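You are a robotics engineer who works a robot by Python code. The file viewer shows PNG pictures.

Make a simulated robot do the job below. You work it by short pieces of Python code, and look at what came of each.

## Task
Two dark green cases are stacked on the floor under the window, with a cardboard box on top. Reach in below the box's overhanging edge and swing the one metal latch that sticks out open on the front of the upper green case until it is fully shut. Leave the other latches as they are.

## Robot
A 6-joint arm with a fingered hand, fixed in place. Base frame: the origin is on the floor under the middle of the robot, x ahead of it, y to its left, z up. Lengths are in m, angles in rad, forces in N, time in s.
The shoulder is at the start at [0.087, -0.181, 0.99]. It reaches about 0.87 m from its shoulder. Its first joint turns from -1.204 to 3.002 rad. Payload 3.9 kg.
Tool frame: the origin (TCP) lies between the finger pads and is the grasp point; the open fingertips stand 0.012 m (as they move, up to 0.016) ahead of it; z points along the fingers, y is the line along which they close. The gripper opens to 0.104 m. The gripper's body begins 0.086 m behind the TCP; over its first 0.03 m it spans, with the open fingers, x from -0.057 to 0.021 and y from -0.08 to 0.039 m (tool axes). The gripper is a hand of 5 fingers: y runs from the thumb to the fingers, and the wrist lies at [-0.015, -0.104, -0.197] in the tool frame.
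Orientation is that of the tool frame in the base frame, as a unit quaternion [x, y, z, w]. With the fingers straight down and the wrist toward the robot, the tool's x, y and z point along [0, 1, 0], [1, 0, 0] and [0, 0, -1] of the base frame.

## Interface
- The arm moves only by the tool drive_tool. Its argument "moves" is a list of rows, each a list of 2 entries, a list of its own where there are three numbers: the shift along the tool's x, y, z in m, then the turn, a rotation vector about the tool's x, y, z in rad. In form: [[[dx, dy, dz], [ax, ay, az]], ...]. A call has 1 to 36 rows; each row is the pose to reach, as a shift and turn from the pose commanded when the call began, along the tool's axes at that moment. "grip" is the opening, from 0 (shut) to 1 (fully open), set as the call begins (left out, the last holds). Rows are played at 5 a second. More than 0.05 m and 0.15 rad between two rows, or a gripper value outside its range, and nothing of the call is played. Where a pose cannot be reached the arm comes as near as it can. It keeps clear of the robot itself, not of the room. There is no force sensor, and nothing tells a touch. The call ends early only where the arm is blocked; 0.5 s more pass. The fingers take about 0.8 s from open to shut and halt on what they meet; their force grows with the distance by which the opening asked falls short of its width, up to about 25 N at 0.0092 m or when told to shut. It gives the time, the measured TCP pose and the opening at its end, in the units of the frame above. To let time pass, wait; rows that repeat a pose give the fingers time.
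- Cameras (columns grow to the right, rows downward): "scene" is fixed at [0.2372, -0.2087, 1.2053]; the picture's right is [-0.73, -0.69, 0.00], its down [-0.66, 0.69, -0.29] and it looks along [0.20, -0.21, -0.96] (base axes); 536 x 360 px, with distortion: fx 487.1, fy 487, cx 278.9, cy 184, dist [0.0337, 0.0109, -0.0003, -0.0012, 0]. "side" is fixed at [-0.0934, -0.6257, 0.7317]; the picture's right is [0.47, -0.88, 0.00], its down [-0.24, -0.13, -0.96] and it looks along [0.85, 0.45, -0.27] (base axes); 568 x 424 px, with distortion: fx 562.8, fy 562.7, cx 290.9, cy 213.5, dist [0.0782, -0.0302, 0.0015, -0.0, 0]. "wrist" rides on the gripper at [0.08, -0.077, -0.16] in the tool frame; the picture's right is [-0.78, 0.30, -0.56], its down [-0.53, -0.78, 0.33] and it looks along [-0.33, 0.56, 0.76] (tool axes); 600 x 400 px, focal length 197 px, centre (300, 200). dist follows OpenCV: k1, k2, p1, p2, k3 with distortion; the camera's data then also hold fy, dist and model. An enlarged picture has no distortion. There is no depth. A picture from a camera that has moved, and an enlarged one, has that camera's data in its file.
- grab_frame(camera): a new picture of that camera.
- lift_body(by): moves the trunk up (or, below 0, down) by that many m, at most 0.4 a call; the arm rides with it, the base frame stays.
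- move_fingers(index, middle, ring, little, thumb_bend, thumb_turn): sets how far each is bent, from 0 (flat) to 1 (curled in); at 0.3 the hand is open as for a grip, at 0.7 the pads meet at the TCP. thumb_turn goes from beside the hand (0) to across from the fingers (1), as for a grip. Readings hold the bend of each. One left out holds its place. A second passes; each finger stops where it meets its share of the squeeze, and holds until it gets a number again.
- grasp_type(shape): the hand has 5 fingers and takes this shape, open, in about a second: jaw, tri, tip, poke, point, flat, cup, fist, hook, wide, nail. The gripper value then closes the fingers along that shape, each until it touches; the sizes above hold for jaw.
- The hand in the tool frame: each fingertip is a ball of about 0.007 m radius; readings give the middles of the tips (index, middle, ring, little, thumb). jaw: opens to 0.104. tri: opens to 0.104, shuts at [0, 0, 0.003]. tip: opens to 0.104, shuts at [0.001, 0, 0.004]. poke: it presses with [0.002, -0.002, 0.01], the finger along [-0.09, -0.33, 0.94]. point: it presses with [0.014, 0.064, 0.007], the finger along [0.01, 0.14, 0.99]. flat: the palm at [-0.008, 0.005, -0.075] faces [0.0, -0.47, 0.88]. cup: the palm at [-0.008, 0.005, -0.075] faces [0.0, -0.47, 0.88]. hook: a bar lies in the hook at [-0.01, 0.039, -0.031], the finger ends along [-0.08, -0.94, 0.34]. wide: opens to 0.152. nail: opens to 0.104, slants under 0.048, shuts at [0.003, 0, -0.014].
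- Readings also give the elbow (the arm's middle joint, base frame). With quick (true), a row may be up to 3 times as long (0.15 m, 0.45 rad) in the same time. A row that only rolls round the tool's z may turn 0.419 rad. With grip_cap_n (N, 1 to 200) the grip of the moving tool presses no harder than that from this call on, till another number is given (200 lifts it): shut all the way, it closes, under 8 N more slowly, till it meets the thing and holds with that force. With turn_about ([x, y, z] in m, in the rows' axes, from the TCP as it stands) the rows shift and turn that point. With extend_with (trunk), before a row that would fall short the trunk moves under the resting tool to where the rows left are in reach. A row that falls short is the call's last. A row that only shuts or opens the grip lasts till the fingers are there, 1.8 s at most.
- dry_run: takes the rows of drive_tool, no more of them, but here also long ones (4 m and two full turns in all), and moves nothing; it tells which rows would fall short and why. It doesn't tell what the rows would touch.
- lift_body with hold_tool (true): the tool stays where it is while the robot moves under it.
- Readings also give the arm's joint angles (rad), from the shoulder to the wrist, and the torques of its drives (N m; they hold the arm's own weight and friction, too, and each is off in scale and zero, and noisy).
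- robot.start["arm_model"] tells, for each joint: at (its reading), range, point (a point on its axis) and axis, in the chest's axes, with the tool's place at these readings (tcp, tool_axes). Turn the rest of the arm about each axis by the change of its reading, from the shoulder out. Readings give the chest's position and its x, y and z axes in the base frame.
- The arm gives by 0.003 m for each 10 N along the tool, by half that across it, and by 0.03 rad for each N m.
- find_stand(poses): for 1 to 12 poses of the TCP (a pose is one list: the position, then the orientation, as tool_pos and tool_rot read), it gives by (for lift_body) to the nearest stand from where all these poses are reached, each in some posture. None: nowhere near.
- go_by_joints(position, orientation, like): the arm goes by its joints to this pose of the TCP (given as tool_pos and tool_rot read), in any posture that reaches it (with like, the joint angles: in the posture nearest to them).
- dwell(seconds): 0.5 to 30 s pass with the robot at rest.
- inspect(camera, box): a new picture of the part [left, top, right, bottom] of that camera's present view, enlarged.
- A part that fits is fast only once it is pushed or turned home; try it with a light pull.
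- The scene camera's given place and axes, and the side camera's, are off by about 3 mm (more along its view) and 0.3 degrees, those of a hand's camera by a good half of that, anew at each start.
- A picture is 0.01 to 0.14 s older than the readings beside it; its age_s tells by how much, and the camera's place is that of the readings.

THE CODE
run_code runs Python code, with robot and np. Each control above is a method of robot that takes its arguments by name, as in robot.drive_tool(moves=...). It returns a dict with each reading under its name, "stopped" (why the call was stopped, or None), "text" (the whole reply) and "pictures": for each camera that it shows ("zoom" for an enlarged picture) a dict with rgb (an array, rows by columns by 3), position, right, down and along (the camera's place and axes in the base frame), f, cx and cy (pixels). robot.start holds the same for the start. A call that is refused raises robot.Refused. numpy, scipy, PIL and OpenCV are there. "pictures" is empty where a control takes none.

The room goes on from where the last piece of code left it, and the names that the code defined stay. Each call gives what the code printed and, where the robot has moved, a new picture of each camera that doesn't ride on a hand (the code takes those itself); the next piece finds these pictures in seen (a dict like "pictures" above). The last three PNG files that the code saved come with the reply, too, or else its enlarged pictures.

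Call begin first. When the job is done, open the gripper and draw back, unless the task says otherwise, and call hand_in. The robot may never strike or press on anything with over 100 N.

Request:
begin()

```text
The code runs in /workdir/runs/start0.
time_s: 0.0
tool_pos: [0.5747, -0.1989, 0.6761]
tool_rot: [0.709, 0.705, 0.003, -0.002]
width: 0.1039
shape: jaw
bend: [0.3, 0.3, 0.3, 0.3, 0.3, 0.97]
fingertips: [[0.0064, 0.0586, 0.0028], [-0.01, 0.0592, 0.0037], [-0.028, 0.0591, 0.0004], [-0.0434, 0.0561, -0.0195], [0.0, -0.0592, 0.0015]]
joint angles: [0.656, 0.374, 0.0, 1.923, -2.786, 1.606, -3.009]
joint torques: [11.39, 4.13, 1.16, 5.21, 0.5, -0.73, -0.08]
elbow: [0.2202, -0.3024, 0.7135]
trunk travel left (down, up): [-0.116, 0.341]
chest position: [0.0524, -0.0028, 1.001]
chest axes: [[0.954, 0.0009, -0.2997], [-0.0002, 1.0, 0.0025], [0.2997, -0.0024, 0.954]]
at 0 s; pictures: scene, side
```

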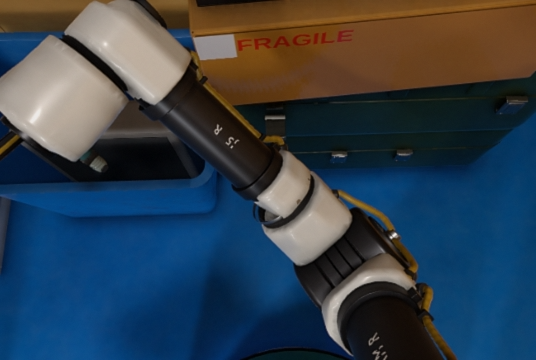

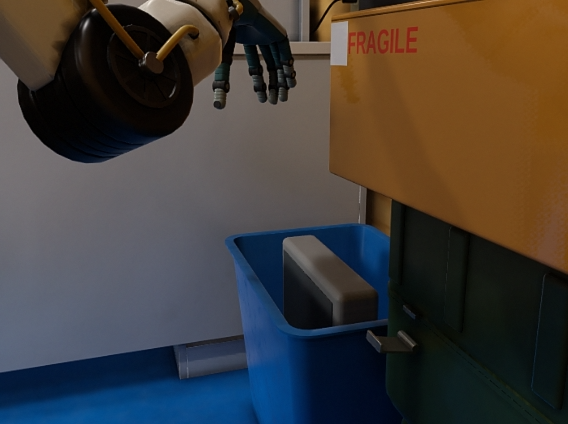

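```python
print(robot.start.keys())
print(robot.start['arm_model'])
for k,v in robot.start['pictures'].items():
    print(k,{a:b for a,b in v.items() if a!='rgb'})
r=robot.inspect(camera='side',box=[330,270,470,390])
print(r['text'])
r2=robot.inspect(camera='scene',box=[230,80,350,180])
r3=robot.grab_frame(camera='wrist')
from PIL import Image
Image.fromarray(r['pictures']['zoom']['rgb']).save('a.png')
Image.fromarray(r2['pictures']['zoom']['rgb']).save('b.png')
Image.fromarray(r3['pictures']['wrist']['rgb']).save('c.png')
print({a:b for a,b in r['pictures']['zoom'].items() if a!='rgb'})
```

```text
dict_keys(['stopped', 'text', 'time_s', 'tool_pos', 'tool_rot', 'width', 'shape', 'bend', 'fingertips', 'joint angles', 'joint torques', 'elbow', 'trunk travel left (down, up)', 'chest position', 'chest axes', 'pictures', 'arm_model'])
{'at': [0.65694, 0.37315, 0.0, 1.92248, -2.78537, 1.60535, -3.00842], 'range': [[-1.15192, 2.96706], [-0.40143, 2.56563], [0.0, 0.0], [0.03491, 2.51327], [-2.86234, 2.86234], [-2.00713, 2.00713], [-3.00197, 3.00197]], 'point': [[0.0368, -0.1091, 0.0007], [0.0368, -0.1788, 0.0008], [0.0934, -0.2152, -0.0721], [0.2491, -0.3002, -0.224], [0.3261, -0.2981, -0.158], [0.4341, -0.2106, 0.0063], [0.479, -0.2108, -0.0255]], 'axis': [[-0.0008, -1.0, 0.0024], [-0.7902, -0.0009, -0.6129], [0.0, 0.0, 0.0], [-0.2242, -0.9303, 0.2904], [0.5453, 0.1272, 0.8286], [-0.0715, 0.9919, -0.1052], [0.8158, -0.0025, -0.5783]], 'slides': [False, False, False, False, False, False, False], 'tcp': [0.5936, -0.196, -0.1499], 'tool_axes': [[0.0053, 1.0, 0.0032], [0.9528, -0.0061, 0.3035], [0.3036, 0.0014, -0.9528]]}
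scene {'position': array([ 0.2372, -0.2087,  1.2053]), 'right': array([-0.7258, -0.6879,  0.    ]), 'down': array([-0.6582,  0.6945, -0.2905]), 'along': array([ 0.1998, -0.2108, -0.9569]), 'f': 487.1, 'cx': 278.9, 'cy': 184.0, 'fy': 487.0, 'dist': array([ 0.0337,  0.0109, -0.0003, -0.0012,  0.    ]), 'model': 'radial', 'age_s': 0.106}
wrist {'position': array([ 0.4984, -0.1214,  0.8385]), 'right': array([ 0.2915, -0.7815,  0.5516]), 'down': array([-0.7797, -0.5283, -0.3364]), 'along': array([ 0.5542, -0.332 , -0.7633]), 'f': 197.1, 'cx': 300.0, 'cy': 200.0, 'age_s': 0.092}
side {'position': array([-0.0934, -0.6257,  0.7317]), 'right': array([ 0.4709, -0.8822,  0.    ]), 'down': array([-0.2378, -0.1269, -0.963 ]), 'along': array([ 0.8495,  0.4535, -0.2695]), 'f': 562.8, 'cx': 290.9, 'cy': 213.5, 'fy': 562.7, 'dist': array([ 0.0782, -0.0302,  0.0015, -0.    ,  0.    ]), 'model': 'radial', 'age_s': 0.096}
3.54 times; it has an f, cx and cy of its own
{'position': array([-0.0934, -0.6257,  0.7317]), 'right': array([ 0.4709, -0.8822,  0.    ]), 'down': array([-0.2378, -0.1269, -0.963 ]), 'along': array([ 0.8495,  0.4535, -0.2695]), 'f': 1991.7, 'cx': -98.9, 'cy': -198.0, 'age_s': 0.096}
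at 0 s; pictures: a.png, b.png, c.png
```

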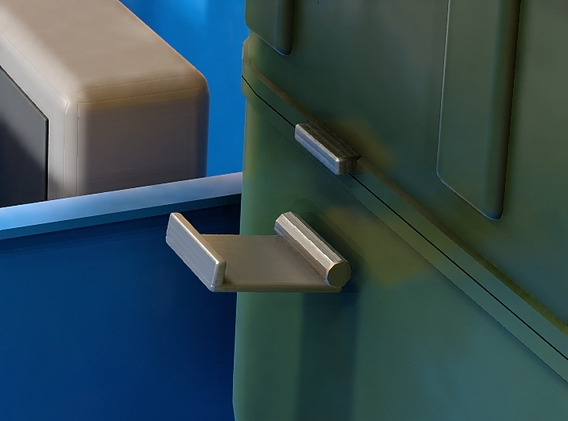

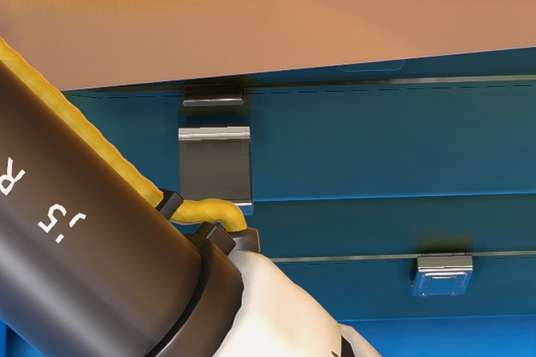

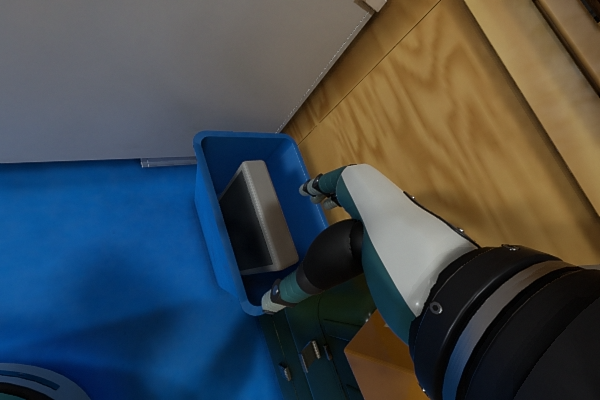

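```python
import cv2
from scipy.spatial.transform import Rotation as R
np.set_printoptions(precision=4,suppress=True)
def ray(p,u,v):
    if 'dist' in p:
        K=np.array([[p['f'],0,p['cx']],[0,p.get('fy',p['f']),p['cy']],[0,0,1]])
        x,y=cv2.undistortPoints(np.array([[[u,v]]],float),K,np.array(p['dist'],float))[0,0]
    else:
        x,y=(u-p['cx'])/p['f'],(v-p['cy'])/p['f']
    d=x*p['right']+y*p['down']+p['along']
    return np.array(p['position']),d/np.linalg.norm(d)
def tri(*rays):
    A=np.zeros((3,3));b=np.zeros(3)
    for o,d in rays:
        M=np.eye(3)-np.outer(d,d);A+=M;b+=M@o
    X=np.linalg.solve(A,b)
    return X,[float(np.linalg.norm(np.cross(X-o,d))) for o,d in rays]
def proj(p,X):
    X=np.array(X,float)-p['position']
    x,y,z=X@p['right'],X@p['down'],X@p['along']
    x/=z;y/=z
    if 'dist' in p:
        k1,k2,p1,p2,k3=p['dist'];r2=x*x+y*y
        s=1+k1*r2+k2*r2*r2
        x,y=x*s+2*p1*x*y+p2*(r2+2*x*x),y*s+p1*(r2+2*y*y)+2*p2*x*y
    return np.array([p['cx']+p['f']*x,p['cy']+p.get('fy',p['f'])*y])
zs=r['pictures']['zoom'];zc=r2['pictures']['zoom']
print('hinge near',tri(ray(zs,339,273),ray(zc,250,133)))
print('hinge far',tri(ray(zs,284,222),ray(zc,179,134)))
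print('lip top near',tri(ray(zs,220,262),ray(zc,253,207)))
print('catch near',tri(ray(zs,339,160),ray(zc,243,101)))
print('catch far',tri(ray(zs,296,125),ray(zc,183,102)))
S=robot.start['pictures']
print('box corner low',tri(ray(S['side'],330,172),ray(zc,40,92)))
print('box corner top',tri(ray(S['side'],331,18),ray(S['scene'],190,32)))
a=robot.inspect(camera='side',box=[300,0,568,424])
b=robot.inspect(camera='scene',box=[170,0,536,200])
Image.fromarray(a['pictures']['zoom']['rgb']).save('a.png')
Image.fromarray(b['pictures']['zoom']['rgb']).save('b.png')
```

```text
hinge near (array([ 0.4791, -0.4795,  0.4145]), [0.0003918033416788795, 0.00039180334167890574])
hinge far (array([ 0.5036, -0.4542,  0.4153]), [0.0010257670272168498, 0.0010257670272169536])
lip top near (array([ 0.4486, -0.4492,  0.4251]), [0.0002509580000019841, 0.0002509580000020895])
catch near (array([ 0.4813, -0.4764,  0.4524]), [0.00023009211835609117, 0.00023009211835611605])
catch far (array([ 0.5016, -0.4564,  0.4519]), [0.0005103410557472909, 0.0005103410557472945])
box corner low (array([ 0.4882, -0.3693,  0.605 ]), [0.0032378384557874454, 0.0032378384557876405])
box corner top (array([ 0.5044, -0.358 ,  0.7713]), [0.001813477731172103, 0.0018134777311721076])
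at 0 s; pictures: a.png, b.png
```

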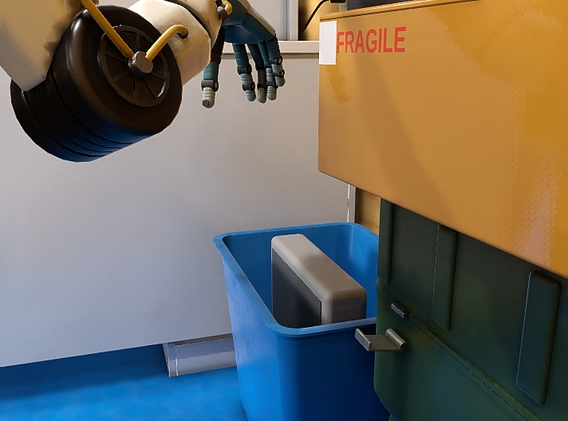

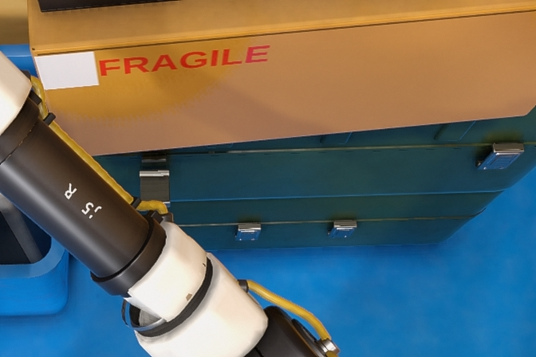

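```python
from scipy.optimize import least_squares
am=robot.start['arm_model']
q0=np.array(am['at']);PT=np.array(am['point']);AX=np.array(am['axis']);RG=np.array(am['range'])
def fk(q,cp,ca):
    # cp chest position, ca chest axes (rows)
    Rm=np.eye(3);p=np.zeros(3);pts=[]
    for i in range(7):
        pts.append(Rm@PT[i]+p)
        if np.linalg.norm(AX[i])<0.5: continue
        Ri=R.from_rotvec(AX[i]/np.linalg.norm(AX[i])*(q[i]-q0[i])).as_matrix()
        p=p+Rm@(PT[i]-Ri@PT[i]);Rm=Rm@Ri
    C=np.array(ca).T;cp=np.array(cp)
    return C@(Rm@np.array(am['tcp'])+p)+cp, C@Rm@np.array(am['tool_axes']).T, np.array([C@x+cp for x in pts])
st=robot.start
print(fk(st['joint angles'],st['chest position'],st['chest axes']))
def onz(ry,z):
    o,d=ry;return o+d*(z-o[2])/d[2]
W=S['wrist']
print('bin near corner',tri(ray(S['side'],300,335),ray(S['scene'],205,178),ray(W,252,312)))
print('bin far front corner',tri(ray(S['side'],228,240),ray(W,197,135)))
print('case seam',onz(ray(zc,80,92),0.45),onz(ray(zc,535,77),0.45))
bz=b['pictures']['zoom']
print('case seam2',onz(ray(bz,175,150),0.45),onz(ray(bz,480,143),0.45))
print('closed latch',onz(ray(bz,508,148),0.46))
print('box bottom edge',onz(ray(bz,95,155),0.605),onz(ray(bz,527,115),0.605), onz(ray(S['side'],330,172),0.605), onz(ray(S['side'],566,272),0.605))
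print('base',[onz(ray(S['scene'],300,347),z) for z in (0.1,0.2,0.3)])
w=robot.inspect(camera='wrist',box=[240,290,390,400])
Image.fromarray(w['pictures']['zoom']['rgb']).save('a.png')
```

```text
(array([ 0.5734, -0.1984,  0.6792]), array([[ 0.0059,  0.9999,  0.0031],
       [ 1.    , -0.0061,  0.0022],
       [ 0.0022,  0.003 , -1.    ]]), array([[ 0.0877, -0.1119,  0.9904],
       [ 0.0878, -0.1816,  0.9903],
       [ 0.1198, -0.2178,  0.9037],
       [ 0.2227, -0.3025,  0.7119],
       [ 0.3159, -0.3005,  0.7517],
       [ 0.4683, -0.2132,  0.8761],
       [ 0.5015, -0.2133,  0.8323]]))
bin near corner (array([ 0.5164, -0.3115,  0.3701]), [0.002268765199724003, 0.0020073261699600584, 0.0006765134826188176])
bin far front corner (array([0.8262, 0.0078, 0.3655]), [0.004626724495204658, 0.004626724495204598])
case seam [ 0.5418 -0.4276  0.45  ] [ 0.3897 -0.5825  0.45  ]
case seam2 [ 0.4837 -0.4939  0.45  ] [ 0.2324 -0.7444  0.45  ]
closed latch [ 0.2055 -0.7542  0.46  ]
box bottom edge [ 0.483  -0.3811  0.605 ] [ 0.2187 -0.6883  0.605 ] [ 0.4809 -0.3694  0.605 ] [ 0.2691 -0.6199  0.605 ]
base [array([ 0.1836, -0.2181,  0.1   ]), array([ 0.1884, -0.2172,  0.2   ]), array([ 0.1933, -0.2164,  0.3   ])]
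at 0 s; pictures: a.png
```

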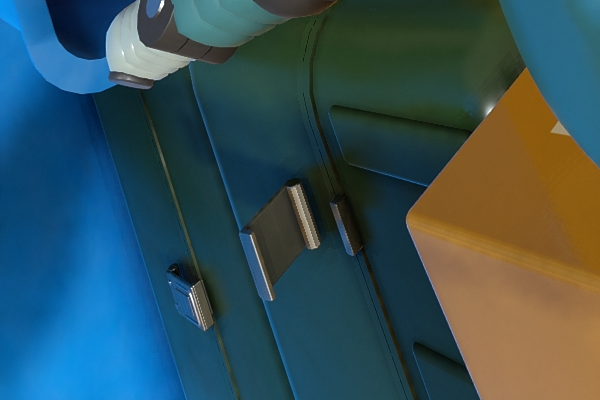

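```python
H=np.array([0.4913,-0.4669,0.415]);T=np.array([0.708,0.706,0]);T/=np.linalg.norm(T);N=np.array([-T[1],T[0],0]);Z=np.array([0,0,1.])
def loc(X): X=np.array(X)-H;return np.array([X@T,X@N,X@Z]).T
def glob(t,n,z): return H+t*T+n*N+z*Z
ims=[]
for sh in ['poke','point']:
    s=robot.grasp_type(shape=sh);print(s['text'])
    a=robot.inspect(camera='side',box=[170,0,330,130])
    Image.fromarray(a['pictures']['zoom']['rgb']).save(sh+'.png')
a=robot.grab_frame(camera='wrist');Image.fromarray(a['pictures']['wrist']['rgb']).save('c.png')
```

```text
time_s: 1.6
tool_pos: [0.5747, -0.1989, 0.6764]
tool_rot: [0.709, 0.705, 0.002, -0.002]
width: 0.0002
shape: poke
bend: [0.66, 0.92, 0.92, 0.93, 1.0, 0.93]
fingertips: [[0.0009, 0.006, 0.0054], [-0.0082, -0.0025, -0.0446], [-0.0249, -0.0072, -0.05], [-0.0384, -0.0093, -0.0565], [0.0112, 0.0008, -0.0375]]
joint angles: [0.658, 0.374, 0.0, 1.922, -2.784, 1.606, -3.007]
joint torques: [11.34, 4.53, 1.12, 5.02, 0.47, -0.63, -0.13]
elbow: [0.2202, -0.3024, 0.7135]
trunk travel left (down, up): [-0.116, 0.341]
chest position: [0.0524, -0.0028, 1.001]
chest axes: [[0.954, 0.0008, -0.2997], [0.0, 1.0, 0.0025], [0.2997, -0.0024, 0.954]]
time_s: 3.2
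tool_pos: [0.5747, -0.199, 0.6764]
tool_rot: [0.709, 0.705, 0.002, -0.002]
width: 0.0002
shape: point
bend: [0.26, 0.99, 0.96, 0.96, 1.0, 0.59]
fingertips: [[0.0141, 0.0629, 0.0011], [-0.0106, -0.0071, -0.0555], [-0.0253, -0.0103, -0.0575], [-0.0381, -0.0107, -0.0615], [0.0192, 0.0331, -0.0276]]
joint angles: [0.658, 0.374, 0.0, 1.922, -2.784, 1.606, -3.007]
joint torques: [11.38, 4.45, 1.14, 5.09, 0.5, -0.7, -0.11]
elbow: [0.2202, -0.3024, 0.7135]
trunk travel left (down, up): [-0.116, 0.341]
chest position: [0.0524, -0.0027, 1.001]
chest axes: [[0.954, 0.0008, -0.2997], [0.0, 1.0, 0.0025], [0.2997, -0.0024, 0.954]]
at 3 s; pictures: scene, side, poke.png, point.png, c.png
```

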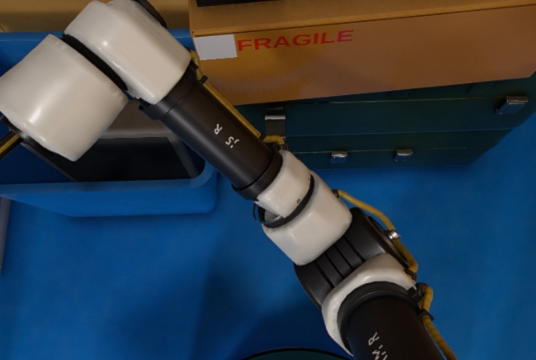

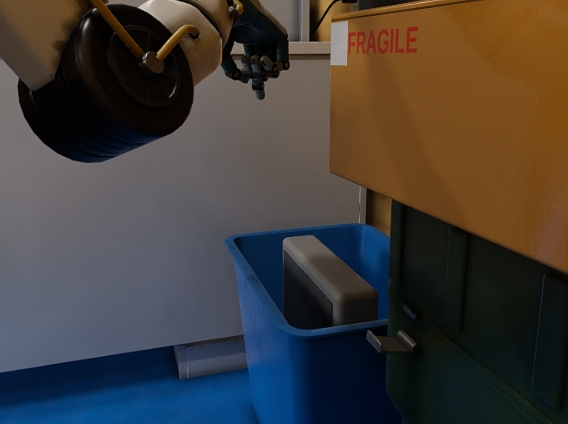

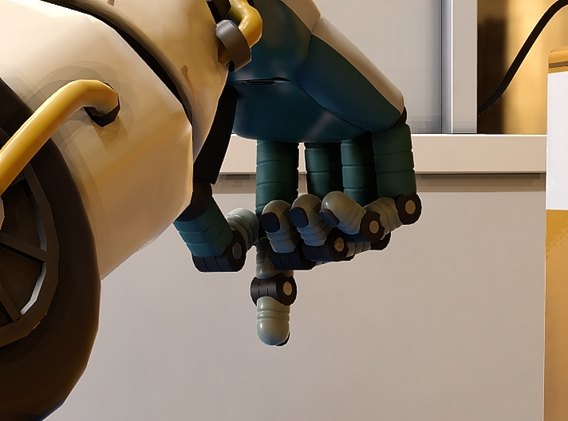

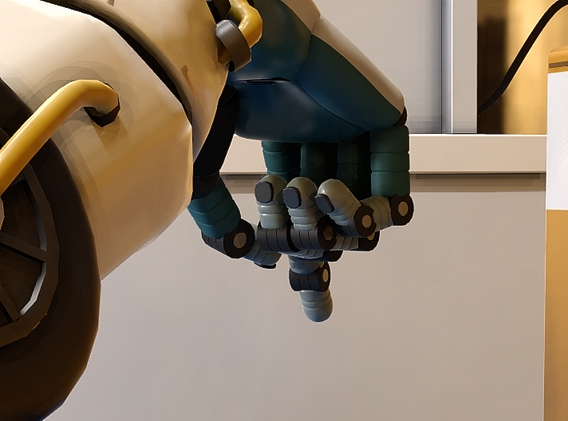

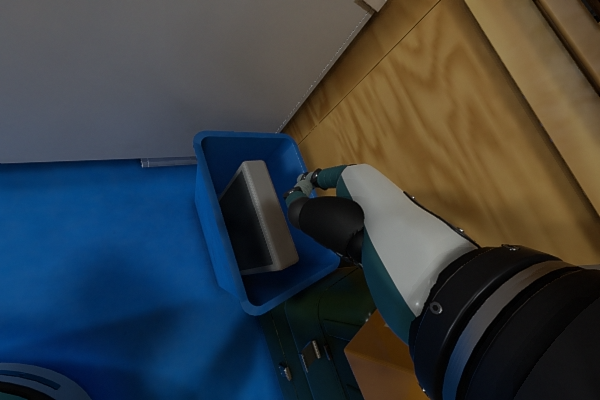

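```python
cur=s
TIP=np.array(s['fingertips'][0])
def orient(pitch,roll,yaw=0):
    u=np.array([0,0.45,0.893]);u/=np.linalg.norm(u)
    x=np.array([1.,0,0]);At=np.array([x,np.cross(u,x),u]).T
    d=R.from_rotvec(Z*np.radians(yaw)).apply(-N)
    U=d*np.cos(np.radians(pitch))-Z*np.sin(np.radians(pitch))
    X=Z-U*(Z@U);X/=np.linalg.norm(X)
    X=R.from_rotvec(U*np.radians(roll)).apply(X)
    return np.array([X,np.cross(U,X),U]).T@At.T
idx=[0,1,3,4,5,6]
def ik(P,Rm,cp,ca,q):
    q=np.array(q,float)
    def f(x):
        qq=q.copy();qq[idx]=x
        p,r_,_=fk(qq,cp,ca)
        return np.r_[p-P,0.3*R.from_matrix(r_@Rm.T).as_rotvec()]
    x0=np.clip(q[idx],RG[idx,0]+1e-3,RG[idx,1]-1e-3)
    so=least_squares(f,x0,bounds=(RG[idx,0],RG[idx,1]),max_nfev=60)
    q[idx]=so.x
    return q,np.linalg.norm(so.fun)
def allik(P,Rm,cp,ca,n=14):
    rng=np.random.default_rng(0);out=[]
    for i in range(n):
        q,e=ik(P,Rm,cp,ca,rng.uniform(RG[:,0],RG[:,1]))
        if e<2e-3 and not any(np.abs(q-o).max()<0.05 for o in out): out.append(q)
    return out
for pitch,roll in [(10,0),(25,0),(10,-90),(10,90)]:
    Rm=orient(pitch,roll)
    poses=[list(glob(0,n_,z_)-Rm@TIP)+list(R.from_matrix(Rm).as_quat()) for n_,z_ in [(0.12,-0.03),(0.036,-0.03),(0.01,0.035)]]
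    print(pitch,roll,'x',Rm[:,0],robot.find_stand(poses=[[float(v) for v in p] for p in poses])['text'])
    for dz in (0,-0.1):
        P=glob(0,0.036,-0.02)-Rm@TIP
        cp=np.array(s['chest position'])+[0,0,dz]
        for q in allik(P,Rm,cp,s['chest axes']):
            pts=fk(q,cp,s['chest axes'])[2]
            print('  ',dz,q.round(2),'elbow',pts[3].round(3),loc(pts[3]).round(3),'wrist',loc(pts[5]).round(3))
```

```text
10 0 x [ 0.1226 -0.123   0.9848] by: None
   0 [ 0.46  0.11  0.    0.31 -2.04 -1.06 -1.97] elbow [ 0.169 -0.217  0.67 ] [-0.051  0.404  0.255] wrist [ 0.06   0.29  -0.005]
   0 [0.37 0.04 0.   0.86 1.36 0.96 0.63] elbow [ 0.14  -0.195  0.663] [-0.057  0.44   0.248] wrist [ 0.06   0.29  -0.005]
   -0.1 [ 0.14  0.11  0.    1.11 -1.71 -0.94 -2.53] elbow [ 0.064 -0.216  0.561] [-0.125  0.479  0.146] wrist [ 0.06   0.29  -0.005]
   -0.1 [0.1  0.11 0.   1.56 1.75 0.95 0.1 ] elbow [ 0.052 -0.22   0.562] [-0.137  0.486  0.147] wrist [ 0.06   0.29  -0.005]
25 0 x [ 0.2984 -0.2993  0.9063] by: None
   0 [ 0.24  0.09  0.    0.88 -1.56 -0.8  -2.58] elbow [ 0.096 -0.212  0.66 ] [-0.1    0.46   0.245] wrist [0.06  0.277 0.06 ]
   0 [0.2  0.15 0.   1.33 2.01 0.87 0.02] elbow [ 0.083 -0.231  0.662] [-0.122  0.455  0.247] wrist [0.06  0.277 0.06 ]
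   -0.1 [ 0.06  0.25  0.    1.78  2.28  1.07 -0.28] elbow [ 0.04  -0.264  0.572] [-0.176  0.462  0.157] wrist [0.06  0.277 0.06 ]
10 -90 x [0.7081 0.7061 0.    ] by: -0.1
   0 [ 0.59  0.09  0.    0.13  0.82  1.22 -0.24] elbow [ 0.209 -0.21   0.683] [-0.018  0.381  0.268] wrist [-0.029  0.295 -0.035]
   0 [ 0.38  0.1   0.    0.57  0.92  1.07 -0.43] elbow [ 0.144 -0.213  0.664] [-0.067  0.425  0.249] wrist [-0.029  0.295 -0.035]
   -0.1 [ 0.02  0.27  0.    1.07 -1.99 -0.94  2.6 ] elbow [ 0.029 -0.27   0.576] [-0.189  0.466  0.161] wrist [-0.029  0.295 -0.035]
   -0.1 [-0.02  0.2   0.    1.51  1.4   0.85 -1.05] elbow [ 0.014 -0.247  0.573] [-0.183  0.493  0.158] wrist [-0.029  0.295 -0.035]
10 90 x [-0.7081 -0.7061  0.    ] by: -0.1
   0 [ 0.13  0.17  0.    1.06 -1.66 -0.67 -0.92] elbow [ 0.063 -0.237  0.664] [-0.141  0.465  0.249] wrist [0.029 0.274 0.083]
   -0.1 [ 0.01  0.16  0.    1.52 -1.25 -0.73 -1.45] elbow [ 0.022 -0.235  0.569] [-0.169  0.495  0.154] wrist [0.029 0.274 0.083]
at 3 s; pictures: scene, side
```

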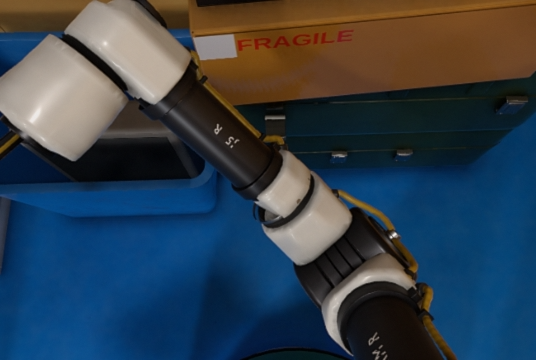

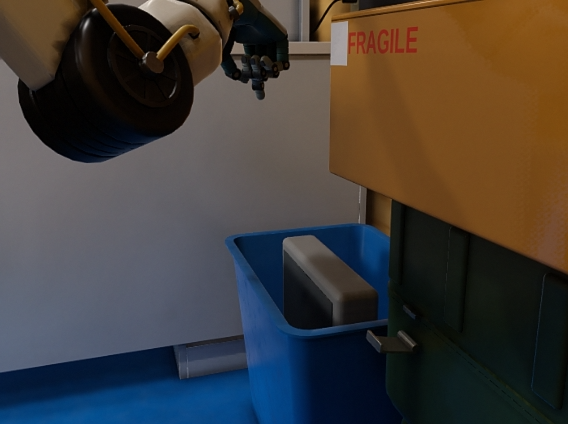

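```python
def pose(tipP,Rm): return [float(v) for v in list(tipP-Rm@TIP)+list(R.from_matrix(Rm).as_quat())]
def row(P,Rm,c):
    Rc=R.from_quat(c['tool_rot']).as_matrix()
    return [[float(v) for v in Rc.T@(np.array(P)-c['tool_pos'])],[float(v) for v in R.from_matrix(Rc.T@Rm).as_rotvec()]]
for pitch in (10,25):
  for yaw in (0,-20,20):
    for roll in (0,-45,45,90):
        Rm=orient(pitch,roll,yaw)
        o=[robot.find_stand(poses=[pose(glob(0,n_,z_),Rm)])['by'] for n_,z_ in [(0.09,-0.02),(0.036,-0.025),(0.01,0.035)]]
        print(pitch,yaw,roll,o,'wrist',loc(glob(0,0.036,-0.02)+Rm@(np.array([-0.015,-0.104,-0.197])-TIP)))
Rm=orient(15,0)
print(robot.dry_run(moves=[row(glob(0,0.12,0.0)-Rm@TIP,Rm,cur)])['text'])
```

```text
10 0 0 [None, -0.1, -0.1] wrist [ 0.0599  0.2892 -0.0049]
10 0 -45 [None, -0.1, -0.1] wrist [ 0.0218  0.2951 -0.0382]
10 0 45 [None, -0.1, -0.1] wrist [0.0629 0.2804 0.0452]
10 0 90 [-0.1, -0.1, 0.0] wrist [0.0291 0.2738 0.0828]
10 -20 0 [None, None, None] wrist [ 0.1429  0.2535 -0.0049]
10 -20 -45 [None, None, None] wrist [ 0.1091  0.272  -0.0382]
10 -20 45 [None, None, -0.1] wrist [0.1427 0.2441 0.0452]
10 -20 90 [None, -0.1, -0.1] wrist [0.1087 0.2495 0.0828]
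10 20 0 [-0.1, -0.1, -0.1] wrist [-0.0303  0.2945 -0.0049]
10 20 -45 [-0.1, -0.1, -0.1] wrist [-0.0682  0.2869 -0.0382]
10 20 45 [-0.1, -0.1, -0.1] wrist [-0.0245  0.2872  0.0452]
10 20 90 [0.0, -0.1, 0.0] wrist [-0.054   0.2694  0.0828]
25 0 0 [-0.1, -0.1, -0.1] wrist [0.0599 0.2767 0.0601]
25 0 -45 [-0.1, -0.1, -0.1] wrist [0.0218 0.291  0.0295]
25 0 45 [0.0, -0.1, 0.0] wrist [0.0629 0.2552 0.1062]
25 0 90 [0.0, 0.0, 0.0] wrist [0.0291 0.2391 0.1408]
25 -20 0 [None, -0.1, -0.1] wrist [0.1386 0.2417 0.0601]
25 -20 -45 [None, None, -0.1] wrist [0.1077 0.2682 0.0295]
25 -20 45 [-0.1, -0.1, -0.1] wrist [0.1341 0.2205 0.1062]
25 -20 90 [0.0, -0.1, 0.0] wrist [0.0968 0.2169 0.1408]
25 20 0 [-0.1, -0.1, 0.0] wrist [-0.026   0.2827  0.0601]
25 20 -45 [-0.1, -0.1, -0.1] wrist [-0.0668  0.2831  0.0295]
25 20 45 [0.0, -0.1, 0.0] wrist [-0.0158  0.2635  0.1062]
25 20 90 [0.0, 0.0, 0.0] wrist [-0.0421  0.2368  0.1408]
would fall short: row 1 (row 1: joint 4 at its end (1 is at the shoulder); short by 0.26 m and 1.78 rad; no clear posture reaches the last pose from here; it does with the tool turned by [0.052, -0.052, 0.244] rad about the base axes; with extend_with the robot looks for a place from which the rows are in reach)
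fingertips at the last pose, as now bent (base frame): [[0.407, -0.382, 0.416], [0.372, -0.295, 0.414], [0.37, -0.288, 0.4], [0.364, -0.285, 0.389], [0.392, -0.346, 0.431]]
at 3 s; pictures: scene, side
```

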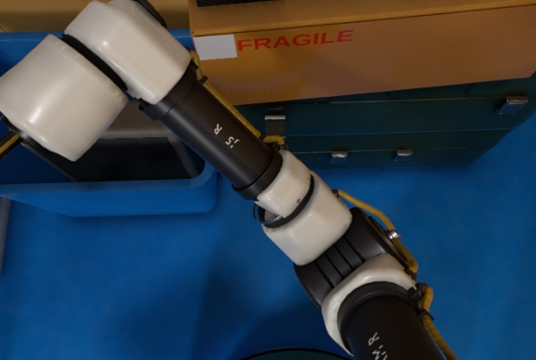

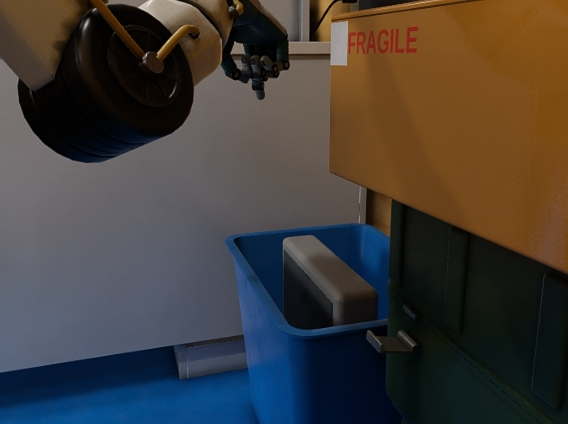

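```python
s=robot.move_fingers(index=0.1);print(s['text']);cur=s
TIP=np.array(s['fingertips'][0])
for pitch,yaw in [(10,20),(15,20),(20,20),(15,15),(15,25)]:
    Rm=orient(pitch,0,yaw)
    pts_=[(0.14,0.03),(0.09,-0.025),(0.036,-0.025),(0.01,0.035)]
    print(pitch,yaw,[robot.find_stand(poses=[pose(glob(0,n_,z_),Rm)])['by'] for n_,z_ in pts_])
    cp=np.array(s['chest position'])+[0,0,-0.1]
    for q in allik(glob(0,0.036,-0.02)-Rm@TIP,Rm,cp,s['chest axes']):
        pts=fk(q,cp,s['chest axes'])[2]
        print('  ',q.round(2),'elbow',pts[3].round(3),'wrist',pts[5].round(3),loc(pts[5]).round(3))
a=robot.grab_frame(camera='wrist');Image.fromarray(a['pictures']['wrist']['rgb']).save('c.png')
```

```text
time_s: 5.4
tool_pos: [0.5756, -0.1986, 0.6781]
tool_rot: [0.709, 0.706, 0.002, -0.002]
width: 0.0415
shape: fingers
bend: [0.1, 1.0, 1.0, 0.99, 0.99, 0.87]
fingertips: [[0.0102, 0.085, -0.0129], [-0.0104, -0.0066, -0.0587], [-0.0244, -0.0093, -0.0634], [-0.0366, -0.0095, -0.0651], [0.0183, 0.0314, -0.0264]]
joint angles: [0.658, 0.374, 0.0, 1.929, -2.786, 1.613, -3.005]
joint torques: [11.3, 3.93, 1.22, 5.17, 0.51, -0.67, -0.05]
elbow: [0.2202, -0.3024, 0.7135]
trunk travel left (down, up): [-0.116, 0.341]
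chest position: [0.0525, -0.0027, 1.001]
chest axes: [[0.954, 0.0008, -0.2997], [0.0, 1.0, 0.0025], [0.2997, -0.0024, 0.954]]
10 20 [None, -0.1, -0.1, -0.1]
   [-0.01  0.24  0.    1.24 -1.92 -0.66 -2.32] elbow [ 0.017 -0.261  0.576] wrist [ 0.276 -0.257  0.414] [-0.005  0.301 -0.001]
   [-0.05  0.22  0.    1.67  1.73  0.63  0.16] elbow [ 0.004 -0.254  0.577] wrist [ 0.276 -0.257  0.414] [-0.005  0.301 -0.001]
15 20 [None, -0.1, -0.1, -0.1]
   [-0.04  0.23  0.    1.33 -1.73 -0.6  -2.53] elbow [ 0.008 -0.258  0.577] wrist [ 0.278 -0.258  0.435] [-0.004  0.298  0.02 ]
   [-0.07  0.28  0.    1.75  2.    0.66 -0.05] elbow [-0.001 -0.275  0.584] wrist [ 0.278 -0.258  0.435] [-0.004  0.298  0.02 ]
20 20 [-0.1, -0.1, -0.1, -0.1]
   [-0.06  0.22  0.    1.41 -1.51 -0.56 -2.79] elbow [ 0.002 -0.253  0.577] wrist [ 0.282 -0.26   0.457] [-0.002  0.294  0.042]
   [-0.08  0.35  0.    1.81  2.24  0.71 -0.22] elbow [-0.001 -0.294  0.591] wrist [ 0.282 -0.26   0.457] [-0.002  0.294  0.042]
15 15 [None, -0.1, -0.1, -0.1]
   [ 0.01  0.18  0.    1.31 -1.68 -0.67 -2.61] elbow [ 0.021 -0.24   0.57 ] wrist [ 0.295 -0.243  0.435] [0.019 0.298 0.02 ]
   [-0.03  0.23  0.    1.73  1.99  0.73 -0.07] elbow [ 0.012 -0.258  0.576] wrist [ 0.295 -0.243  0.435] [0.019 0.298 0.02 ]
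15 25 [0.0, -0.1, -0.1, -0.1]
   [-0.08  0.3   0.    1.35 -1.81 -0.53 -2.42] elbow [-0.003 -0.278  0.586] wrist [ 0.263 -0.275  0.435] [-0.027  0.297  0.02 ]
   [-0.11  0.34  0.    1.76  2.    0.58 -0.01] elbow [-0.011 -0.291  0.593] wrist [ 0.263 -0.275  0.435] [-0.027  0.297  0.02 ]
at 5 s; pictures: scene, side, c.png
```

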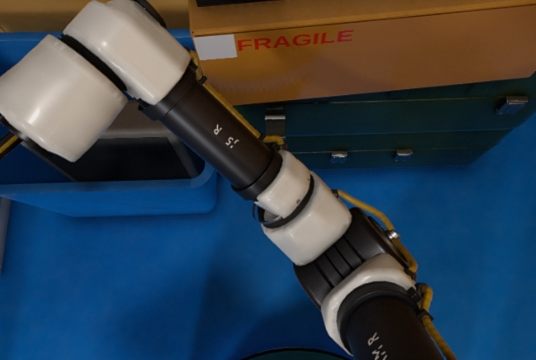

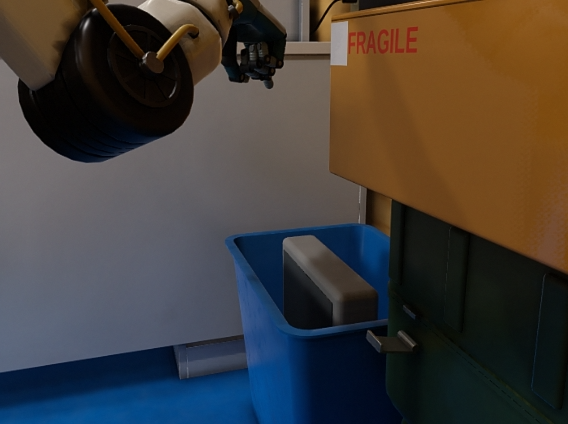

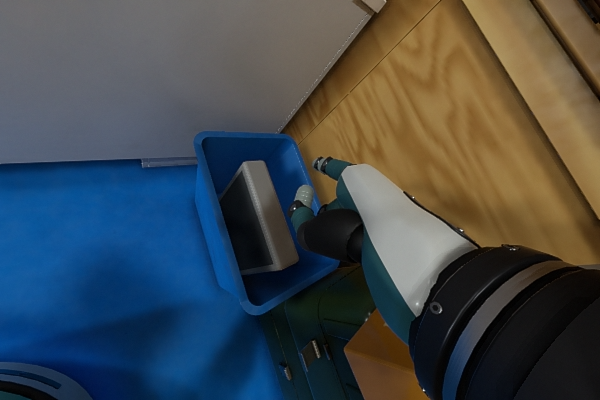

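```python
print('panel', loc(onz(ray(S['side'],0,372),0.0)),loc(onz(ray(S['side'],172,346),0.0)),loc(tri(ray(S['side'],176,346),ray(W,141,159))[0]))
print('grey box top',loc(tri(ray(S['side'],283,238),ray(W,243,161))[0]))
OBS={'box':([-0.6,-0.4,0.185],[0.075,0.085,0.65]),'case':([-0.5,-0.4,-0.42],[0.08,0.0,0.19]),'latch':([-0.02,0,-0.012],[0.02,0.05,0.014]),
     'bin':([0.10,-0.25,-0.42],[0.6,0.12,-0.04]),'grey':([0.15,-0.15,-0.42],[0.55,0.06,0.04]),'panel':([0.62,-0.5,-0.42],[0.8,1.5,1.5]),'wall':([-1,-0.6,-0.42],[1,-0.2,1.5])}
HP=[([0.010,0.085,-0.013],0.008),([0.008,0.055,-0.04],0.011),([0.018,0.031,-0.026],0.011),([-0.015,0.02,-0.04],0.022),([-0.04,0.012,-0.05],0.022),([-0.015,0.0,-0.085],0.045),([0.015,-0.03,-0.06],0.025),([-0.015,-0.05,-0.125],0.05),([0.08,-0.077,-0.16],0.035)]
def spheres(q,cp,ca):
    p,Rm,pts=fk(q,cp,ca)
    sp=[(p+Rm@np.array(c),r_) for c,r_ in HP]
    for i,r_ in [(3,0.085),(4,0.065),(5,0.075),(6,0.06)]: sp.append((pts[i],r_))
    sp.append(((pts[4]+pts[5])/2,0.06))
    return sp
def clear(q,cp,ca):
    sp=spheres(q,cp,ca);C=loc(np.array([c for c,_ in sp]));rr=np.array([r_ for _,r_ in sp])
    o={}
    for k,(lo,hi) in OBS.items():
        o[k]=float((np.linalg.norm(np.maximum(np.maximum(np.array(lo)-C,C-np.array(hi)),0),axis=1)-rr).min())
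    return o
cp=np.array(cur['chest position']);ca=cur['chest axes']
qa=np.array(cur['joint angles'])
def show(qs,cp,n=6):
    for A,B in zip(qs[:-1],qs[1:]):
        for u in np.linspace(0,1,n):
            q=np.array(A)*(1-u)+np.array(B)*u;p,Rm,pts=fk(q,cp,ca);c=clear(q,cp,ca);k=min(c,key=c.get)
            print(q.round(2),'tcp',p.round(3),loc(p).round(2),k,round(c[k],3))
        print()
Rw=orient(20,0,20)
for zz in (0.03,0.08):
  print(ik(glob(0,0.14,zz)-Rw@TIP,Rw,cp+[0,0,-0.1],ca,[-0.1,0.35,0,1.8,2.2,0.7,-0.2]))
show([qa,[0.2,0.2,0,1.3,-2.6,0.5,-2.6],[0.1,0.2,0,1.4,2.2,0.5,-0.2],[-0.3,0.4,0,2.0,2.3,0.85,-0.2]],cp)
```

```text
panel [ 0.8398  0.6103 -0.415 ] [ 0.839   0.2118 -0.415 ] [ 0.6607  0.2105 -0.3211]
grey box top [ 0.4798  0.0105 -0.0251]
(array([-0.3454,  0.1642,  0.    ,  2.1585,  2.1389,  0.7538, -0.3481]), np.float64(5.308964134112843e-11))
(array([-0.3778,  0.2451,  0.    ,  2.3255,  2.27  ,  0.8787, -0.4525]), np.float64(3.1795162790594776e-09))
[ 0.66  0.37  0.    1.93 -2.79  1.61 -3.  ] tcp [ 0.573 -0.198  0.681] [0.25 0.13 0.27] box 0.067
[ 0.57  0.34  0.    1.8  -2.75  1.39 -2.92] tcp [ 0.582 -0.18   0.622] [0.27 0.14 0.21] box 0.063
[ 0.47  0.3   0.    1.68 -2.71  1.17 -2.84] tcp [ 0.58  -0.165  0.561] [0.28 0.15 0.15] box 0.061
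[ 0.38  0.27  0.    1.55 -2.67  0.95 -2.76] tcp [ 0.566 -0.154  0.499] [0.27 0.17 0.08] grey 0.058
[ 0.29  0.23  0.    1.43 -2.64  0.72 -2.68] tcp [ 0.541 -0.149  0.438] [0.26 0.19 0.02] grey 0.042
[ 0.2  0.2  0.   1.3 -2.6  0.5 -2.6] tcp [ 0.502 -0.149  0.38 ] [ 0.23  0.22 -0.03] bin 0.008

[ 0.2  0.2  0.   1.3 -2.6  0.5 -2.6] tcp [ 0.502 -0.149  0.38 ] [ 0.23  0.22 -0.03] bin 0.008
[ 0.18  0.2   0.    1.32 -1.64  0.5  -2.12] tcp [ 0.558 -0.145  0.521] [0.27 0.18 0.11] box 0.032
[ 0.16  0.2   0.    1.34 -0.68  0.5  -1.64] tcp [ 0.579 -0.266  0.584] [0.2  0.08 0.17] box 0.042
[ 0.14  0.2   0.    1.36  0.28  0.5  -1.16] tcp [ 0.552 -0.369  0.525] [0.11 0.03 0.11] box 0.011
[ 0.12  0.2   0.    1.38  1.24  0.5  -0.68] tcp [ 0.514 -0.372  0.431] [0.08 0.05 0.02] case 0.002
[ 0.1  0.2  0.   1.4  2.2  0.5 -0.2] tcp [ 0.491 -0.314  0.38 ] [ 0.11  0.11 -0.03] bin 0.015

[ 0.1  0.2  0.   1.4  2.2  0.5 -0.2] tcp [ 0.491 -0.314  0.38 ] [ 0.11  0.11 -0.03] bin 0.015
[ 0.02  0.24  0.    1.52  2.22  0.57 -0.2 ] tcp [ 0.471 -0.332  0.401] [ 0.08  0.11 -0.01] latch 0.003
[-0.06  0.28  0.    1.64  2.24  0.64 -0.2 ] tcp [ 0.451 -0.345  0.424] [0.06 0.11 0.01] latch 0.004
[-0.14  0.32  0.    1.76  2.26  0.71 -0.2 ] tcp [ 0.432 -0.353  0.448] [0.04 0.12 0.03] latch 0.02
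[-0.22  0.36  0.    1.88  2.28  0.78 -0.2 ] tcp [ 0.413 -0.356  0.473] [0.02 0.13 0.06] latch 0.051
[-0.3   0.4   0.    2.    2.3   0.85 -0.2 ] tcp [ 0.395 -0.355  0.498] [0.01 0.15 0.08] latch 0.083
at 5 s; pictures: none, as the robot has not moved
```

```python
def orient2(pitch,roll,yaw=0):
    u=np.array([0,0.73,0.68]);u/=np.linalg.norm(u)
    x=np.array([1.,0,0]);At=np.array([x,np.cross(u,x),u]).T
    d=R.from_rotvec(Z*np.radians(yaw)).apply(-N)
    U=d*np.cos(np.radians(pitch))-Z*np.sin(np.radians(pitch))
    X=Z-U*(Z@U);X/=np.linalg.norm(X)
    X=R.from_rotvec(U*np.radians(roll)).apply(X)
    return np.array([X,np.cross(U,X),U]).T@At.T
cpl=cp+[0,0,-0.1]
for pitch,roll,yaw in [(15,30,5),(18,30,0),(12,35,8)]:
    Rw=orient2(pitch,roll,yaw);print(pitch,roll,yaw)
    for t_,n_,z_ in [(0.0,0.16,0.12),(0,0.13,0.05),(0,0.08,-0.025),(0,0.036,-0.025),(0,0.01,0.035)]:
        q,e=ik(glob(t_,n_,z_)-Rw@TIP,Rw,cpl,ca,[-0.06,0.22,0,1.41,-1.5,-0.56,-2.3])
        print('  ',n_,z_,q.round(2),round(e,4),robot.find_stand(poses=[pose(glob(t_,n_,z_),Rw)])['by'],{k:round(v,3) for k,v in clear(q,cpl,ca).items() if v<0.12})
show([qa,[0.45,0.15,0,1.9,-2.6,1.0,-2.7],[0.2,0.05,0,1.9,-2.2,0.3,-2.5],[-0.1,0.05,0,1.9,-1.6,-0.2,-2.4],[-0.3,0.1,0,1.8,-1.3,-0.65,-2.4]],cp,4)
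```

```text
15 30 5
   0.16 0.12 [-0.45  0.02  0.    2.06 -1.66 -0.55 -2.35] 0.0 None {'box': 0.091}
   0.13 0.05 [-0.33  0.14  0.    1.78 -1.78 -0.61 -2.08] 0.0 0.0 {'latch': 0.08, 'bin': 0.119}
   0.08 -0.025 [-0.14  0.22  0.    1.42 -1.95 -0.63 -1.77] 0.0 -0.1 {'case': 0.072, 'latch': 0.025, 'bin': 0.057}
   0.036 -0.025 [-0.06  0.29  0.    1.34 -1.9  -0.59 -1.76] 0.0 -0.1 {'case': 0.028, 'latch': 0.005, 'bin': 0.041, 'grey': 0.108}
   0.01 0.035 [-0.08  0.34  0.    1.53 -1.58 -0.56 -2.07] 0.0 -0.1 {'box': 0.075, 'case': 0.002, 'latch': 0.013, 'bin': 0.068, 'grey': 0.097}
18 30 0
   0.16 0.12 [-0.4  -0.12  0.    2.08 -1.55 -0.56 -2.57] 0.0 None {'box': 0.091}
   0.13 0.05 [-0.29  0.04  0.    1.81 -1.65 -0.63 -2.27] 0.0 -0.1 {'latch': 0.08, 'bin': 0.116}
   0.08 -0.025 [-0.12  0.16  0.    1.45 -1.78 -0.64 -1.97] 0.0 -0.1 {'case': 0.072, 'latch': 0.025, 'bin': 0.05}
   0.036 -0.025 [-0.03  0.22  0.    1.37 -1.71 -0.62 -1.97] 0.0 -0.1 {'case': 0.028, 'latch': 0.005, 'bin': 0.034, 'grey': 0.1}
   0.01 0.035 [-0.04  0.27  0.    1.57 -1.4  -0.62 -2.3 ] 0.0 -0.1 {'box': 0.068, 'case': 0.002, 'latch': 0.013, 'bin': 0.066, 'grey': 0.089}
12 35 8
   0.16 0.12 [-0.48  0.11  0.    2.03 -1.79 -0.58 -2.08] 0.0 None {'box': 0.091}
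   0.13 0.05 [-0.35  0.19  0.    1.75 -1.92 -0.63 -1.83] 0.0 0.0 {'latch': 0.08, 'bin': 0.12}
   0.08 -0.025 [-0.15  0.25  0.    1.38 -2.09 -0.66 -1.54] 0.0 -0.1 {'case': 0.072, 'latch': 0.025, 'bin': 0.059}
   0.036 -0.025 [-0.06  0.32  0.    1.3  -2.05 -0.63 -1.51] 0.0 -0.1 {'case': 0.028, 'latch': 0.005, 'bin': 0.043, 'grey': 0.11}
   0.01 0.035 [-0.09  0.39  0.    1.49 -1.76 -0.57 -1.78] 0.0 -0.1 {'box': 0.079, 'case': 0.002, 'latch': 0.013, 'bin': 0.069, 'grey': 0.099}
[ 0.66  0.37  0.    1.93 -2.79  1.61 -3.  ] tcp [ 0.573 -0.198  0.681] [0.25 0.13 0.27] box 0.067
[ 0.59  0.3   0.    1.92 -2.72  1.41 -2.9 ] tcp [ 0.585 -0.143  0.675] [0.3  0.16 0.26] box 0.085
[ 0.52  0.22  0.    1.91 -2.66  1.2  -2.8 ] tcp [ 0.593 -0.094  0.679] [0.33 0.19 0.26] box 0.103
[ 0.45  0.15  0.    1.9  -2.6   1.   -2.7 ] tcp [ 0.596 -0.055  0.692] [0.37 0.22 0.28] box 0.121

[ 0.45  0.15  0.    1.9  -2.6   1.   -2.7 ] tcp [ 0.596 -0.055  0.692] [0.37 0.22 0.28] box 0.121
[ 0.37  0.12  0.    1.9  -2.47  0.77 -2.63] tcp [ 0.592 -0.038  0.718] [0.37 0.23 0.3 ] box 0.131
[ 0.28  0.08  0.    1.9  -2.33  0.53 -2.57] tcp [ 0.586 -0.042  0.744] [0.37 0.23 0.33] box 0.141
[ 0.2   0.05  0.    1.9  -2.2   0.3  -2.5 ] tcp [ 0.579 -0.067  0.765] [0.34 0.22 0.35] box 0.151

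[ 0.2   0.05  0.    1.9  -2.2   0.3  -2.5 ] tcp [ 0.579 -0.067  0.765] [0.34 0.22 0.35] box 0.151
[ 0.1   0.05  0.    1.9  -2.    0.13 -2.47] tcp [ 0.56  -0.105  0.759] [0.3  0.21 0.34] box 0.148
[ 0.    0.05  0.    1.9  -1.8  -0.03 -2.43] tcp [ 0.54  -0.155  0.74 ] [0.25 0.19 0.33] box 0.115
[-0.1   0.05  0.    1.9  -1.6  -0.2  -2.4 ] tcp [ 0.512 -0.212  0.705] [0.2  0.17 0.29] box 0.075

[-0.1   0.05  0.    1.9  -1.6  -0.2  -2.4 ] tcp [ 0.512 -0.212  0.705] [0.2  0.17 0.29] box 0.075
[-0.17  0.07  0.    1.87 -1.5  -0.35 -2.4 ] tcp [ 0.486 -0.257  0.659] [0.14 0.15 0.24] box 0.02
[-0.23  0.08  0.    1.83 -1.4  -0.5  -2.4 ] tcp [ 0.449 -0.301  0.611] [0.09 0.15 0.2 ] box 0.035
[-0.3   0.1   0.    1.8  -1.3  -0.65 -2.4 ] tcp [ 0.4   -0.342  0.564] [0.02 0.15 0.15] box 0.071
at 5 s; pictures: scene, side
```

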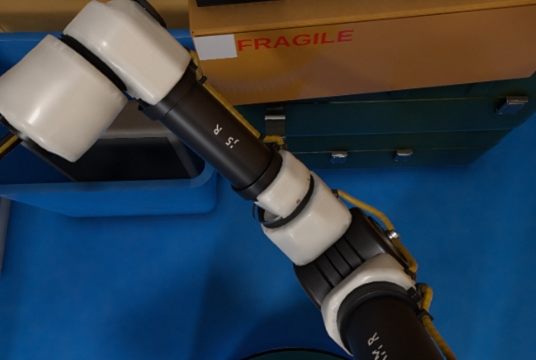

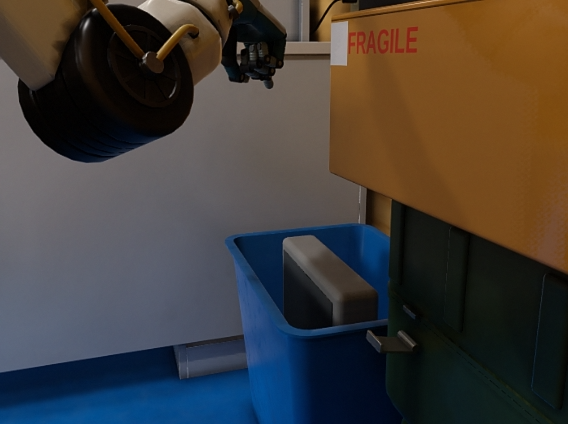

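```python
Rw=orient2(15,30,5)
qe,e=ik(glob(0,0.135,0.08)-Rw@TIP,Rw,cp,ca,[-0.3,0.14,0,1.6,-1.8,-0.6,-2.0]);print(qe,e,robot.find_stand(poses=[pose(glob(0,0.135,0.08),Rw)])['by'])
path=[qa,[0.42,0.15,0,1.85,-2.6,1.0,-2.7],[0.1,0.05,0,1.7,-2.4,0.35,-2.3],[-0.1,0.05,0,1.55,-2.2,-0.25,-1.95],qe]
show(path,cp,5)
```

```text
[-0.2547  0.1333  0.      1.5151 -2.0345 -0.6579 -1.7685] 1.5912885429938662e-10 0.0
[ 0.66  0.37  0.    1.93 -2.79  1.61 -3.  ] tcp [ 0.573 -0.198  0.681] [0.25 0.13 0.27] box 0.067
[ 0.6   0.32  0.    1.91 -2.74  1.46 -2.93] tcp [ 0.58  -0.158  0.667] [0.28 0.16 0.25] box 0.079
[ 0.54  0.26  0.    1.89 -2.69  1.31 -2.85] tcp [ 0.585 -0.12   0.659] [0.31 0.18 0.24] box 0.092
[ 0.48  0.21  0.    1.87 -2.65  1.15 -2.78] tcp [ 0.587 -0.086  0.655] [0.34 0.2  0.24] box 0.105
[ 0.42  0.15  0.    1.85 -2.6   1.   -2.7 ] tcp [ 0.588 -0.058  0.656] [0.36 0.22 0.24] box 0.119

[ 0.42  0.15  0.    1.85 -2.6   1.   -2.7 ] tcp [ 0.588 -0.058  0.656] [0.36 0.22 0.24] box 0.119
[ 0.34  0.12  0.    1.81 -2.55  0.84 -2.6 ] tcp [ 0.583 -0.05   0.64 ] [0.36 0.23 0.22] box 0.127
[ 0.26  0.1   0.    1.78 -2.5   0.68 -2.5 ] tcp [ 0.576 -0.048  0.624] [0.36 0.24 0.21] box 0.137
[ 0.18  0.08  0.    1.74 -2.45  0.51 -2.4 ] tcp [ 0.566 -0.053  0.608] [0.34 0.24 0.19] box 0.15
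[ 0.1   0.05  0.    1.7  -2.4   0.35 -2.3 ] tcp [ 0.552 -0.065  0.59 ] [0.33 0.24 0.17] grey 0.153

[ 0.1   0.05  0.    1.7  -2.4   0.35 -2.3 ] tcp [ 0.552 -0.065  0.59 ] [0.33 0.24 0.17] grey 0.153
[ 0.05  0.05  0.    1.66 -2.35  0.2  -2.21] tcp [ 0.544 -0.089  0.579] [0.3  0.23 0.16] grey 0.133
[ 0.    0.05  0.    1.62 -2.3   0.05 -2.12] tcp [ 0.532 -0.116  0.566] [0.28 0.22 0.15] grey 0.113
[-0.05  0.05  0.    1.59 -2.25 -0.1  -2.04] tcp [ 0.515 -0.147  0.553] [0.24 0.21 0.14] grey 0.095
[-0.1   0.05  0.    1.55 -2.2  -0.25 -1.95] tcp [ 0.491 -0.18   0.538] [0.2  0.2  0.12] grey 0.082

[-0.1   0.05  0.    1.55 -2.2  -0.25 -1.95] tcp [ 0.491 -0.18   0.538] [0.2  0.2  0.12] grey 0.082
[-0.14  0.07  0.    1.54 -2.16 -0.35 -1.9 ] tcp [ 0.472 -0.209  0.535] [0.17 0.2  0.12] grey 0.082
[-0.18  0.09  0.    1.53 -2.12 -0.45 -1.86] tcp [ 0.451 -0.238  0.533] [0.13 0.19 0.12] grey 0.099
[-0.22  0.11  0.    1.52 -2.08 -0.56 -1.81] tcp [ 0.428 -0.266  0.532] [0.1  0.19 0.12] latch 0.1
[-0.25  0.13  0.    1.52 -2.03 -0.66 -1.77] tcp [ 0.402 -0.294  0.533] [0.06 0.19 0.12] latch 0.1
at 5 s; pictures: scene, side
```

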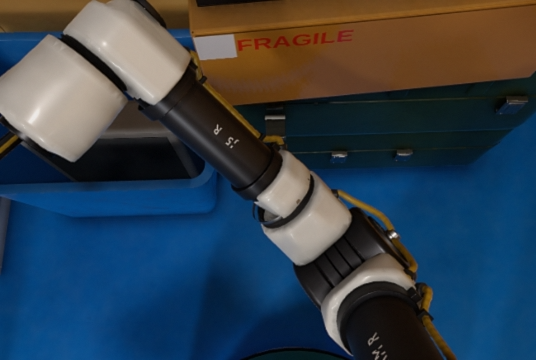

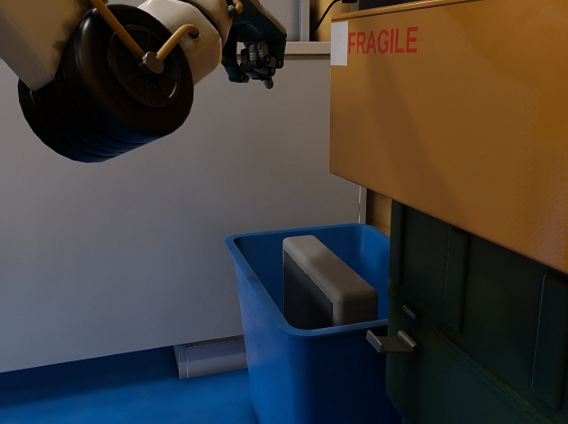

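```python
def goq(q):
    global cur
    p,Rm,_=fk(np.array(q,float),cur['chest position'],cur['chest axes'])
    cur=robot.go_by_joints(position=[float(v) for v in p],orientation=[float(v) for v in R.from_matrix(Rm).as_quat()],like=[float(v) for v in q])
    print(cur['stopped'],cur['time_s'],cur['tool_pos'],cur['joint angles'],cur['chest position'])
    return np.abs(np.array(cur['joint angles'])-q).max()
e=goq(path[1]);print(e)
if e<0.15 and not cur['stopped']: print(goq(path[2]))
```

```text
None 6.9 [0.5891, -0.0583, 0.6561] [0.419, 0.147, 0.0, 1.864, -2.608, 1.009, -2.691] [0.0511, -0.0016, 1.0]
0.014000000000000012
Traceback (most recent call last):
  File "code11", line 9, in <module>
    if e<0.15 and not cur['stopped']: print(goq(path[2]))
                                            ~~~^^^^^^^^^
  File "code11", line 5, in goq
    cur=robot.go_by_joints(position=[float(v) for v in p],orientation=[float(v) for v in R.from_matrix(Rm).as_quat()],like=[float(v) for v in q])
Refused: it found no way there; nothing moved
at 7 s; pictures: scene, side
```

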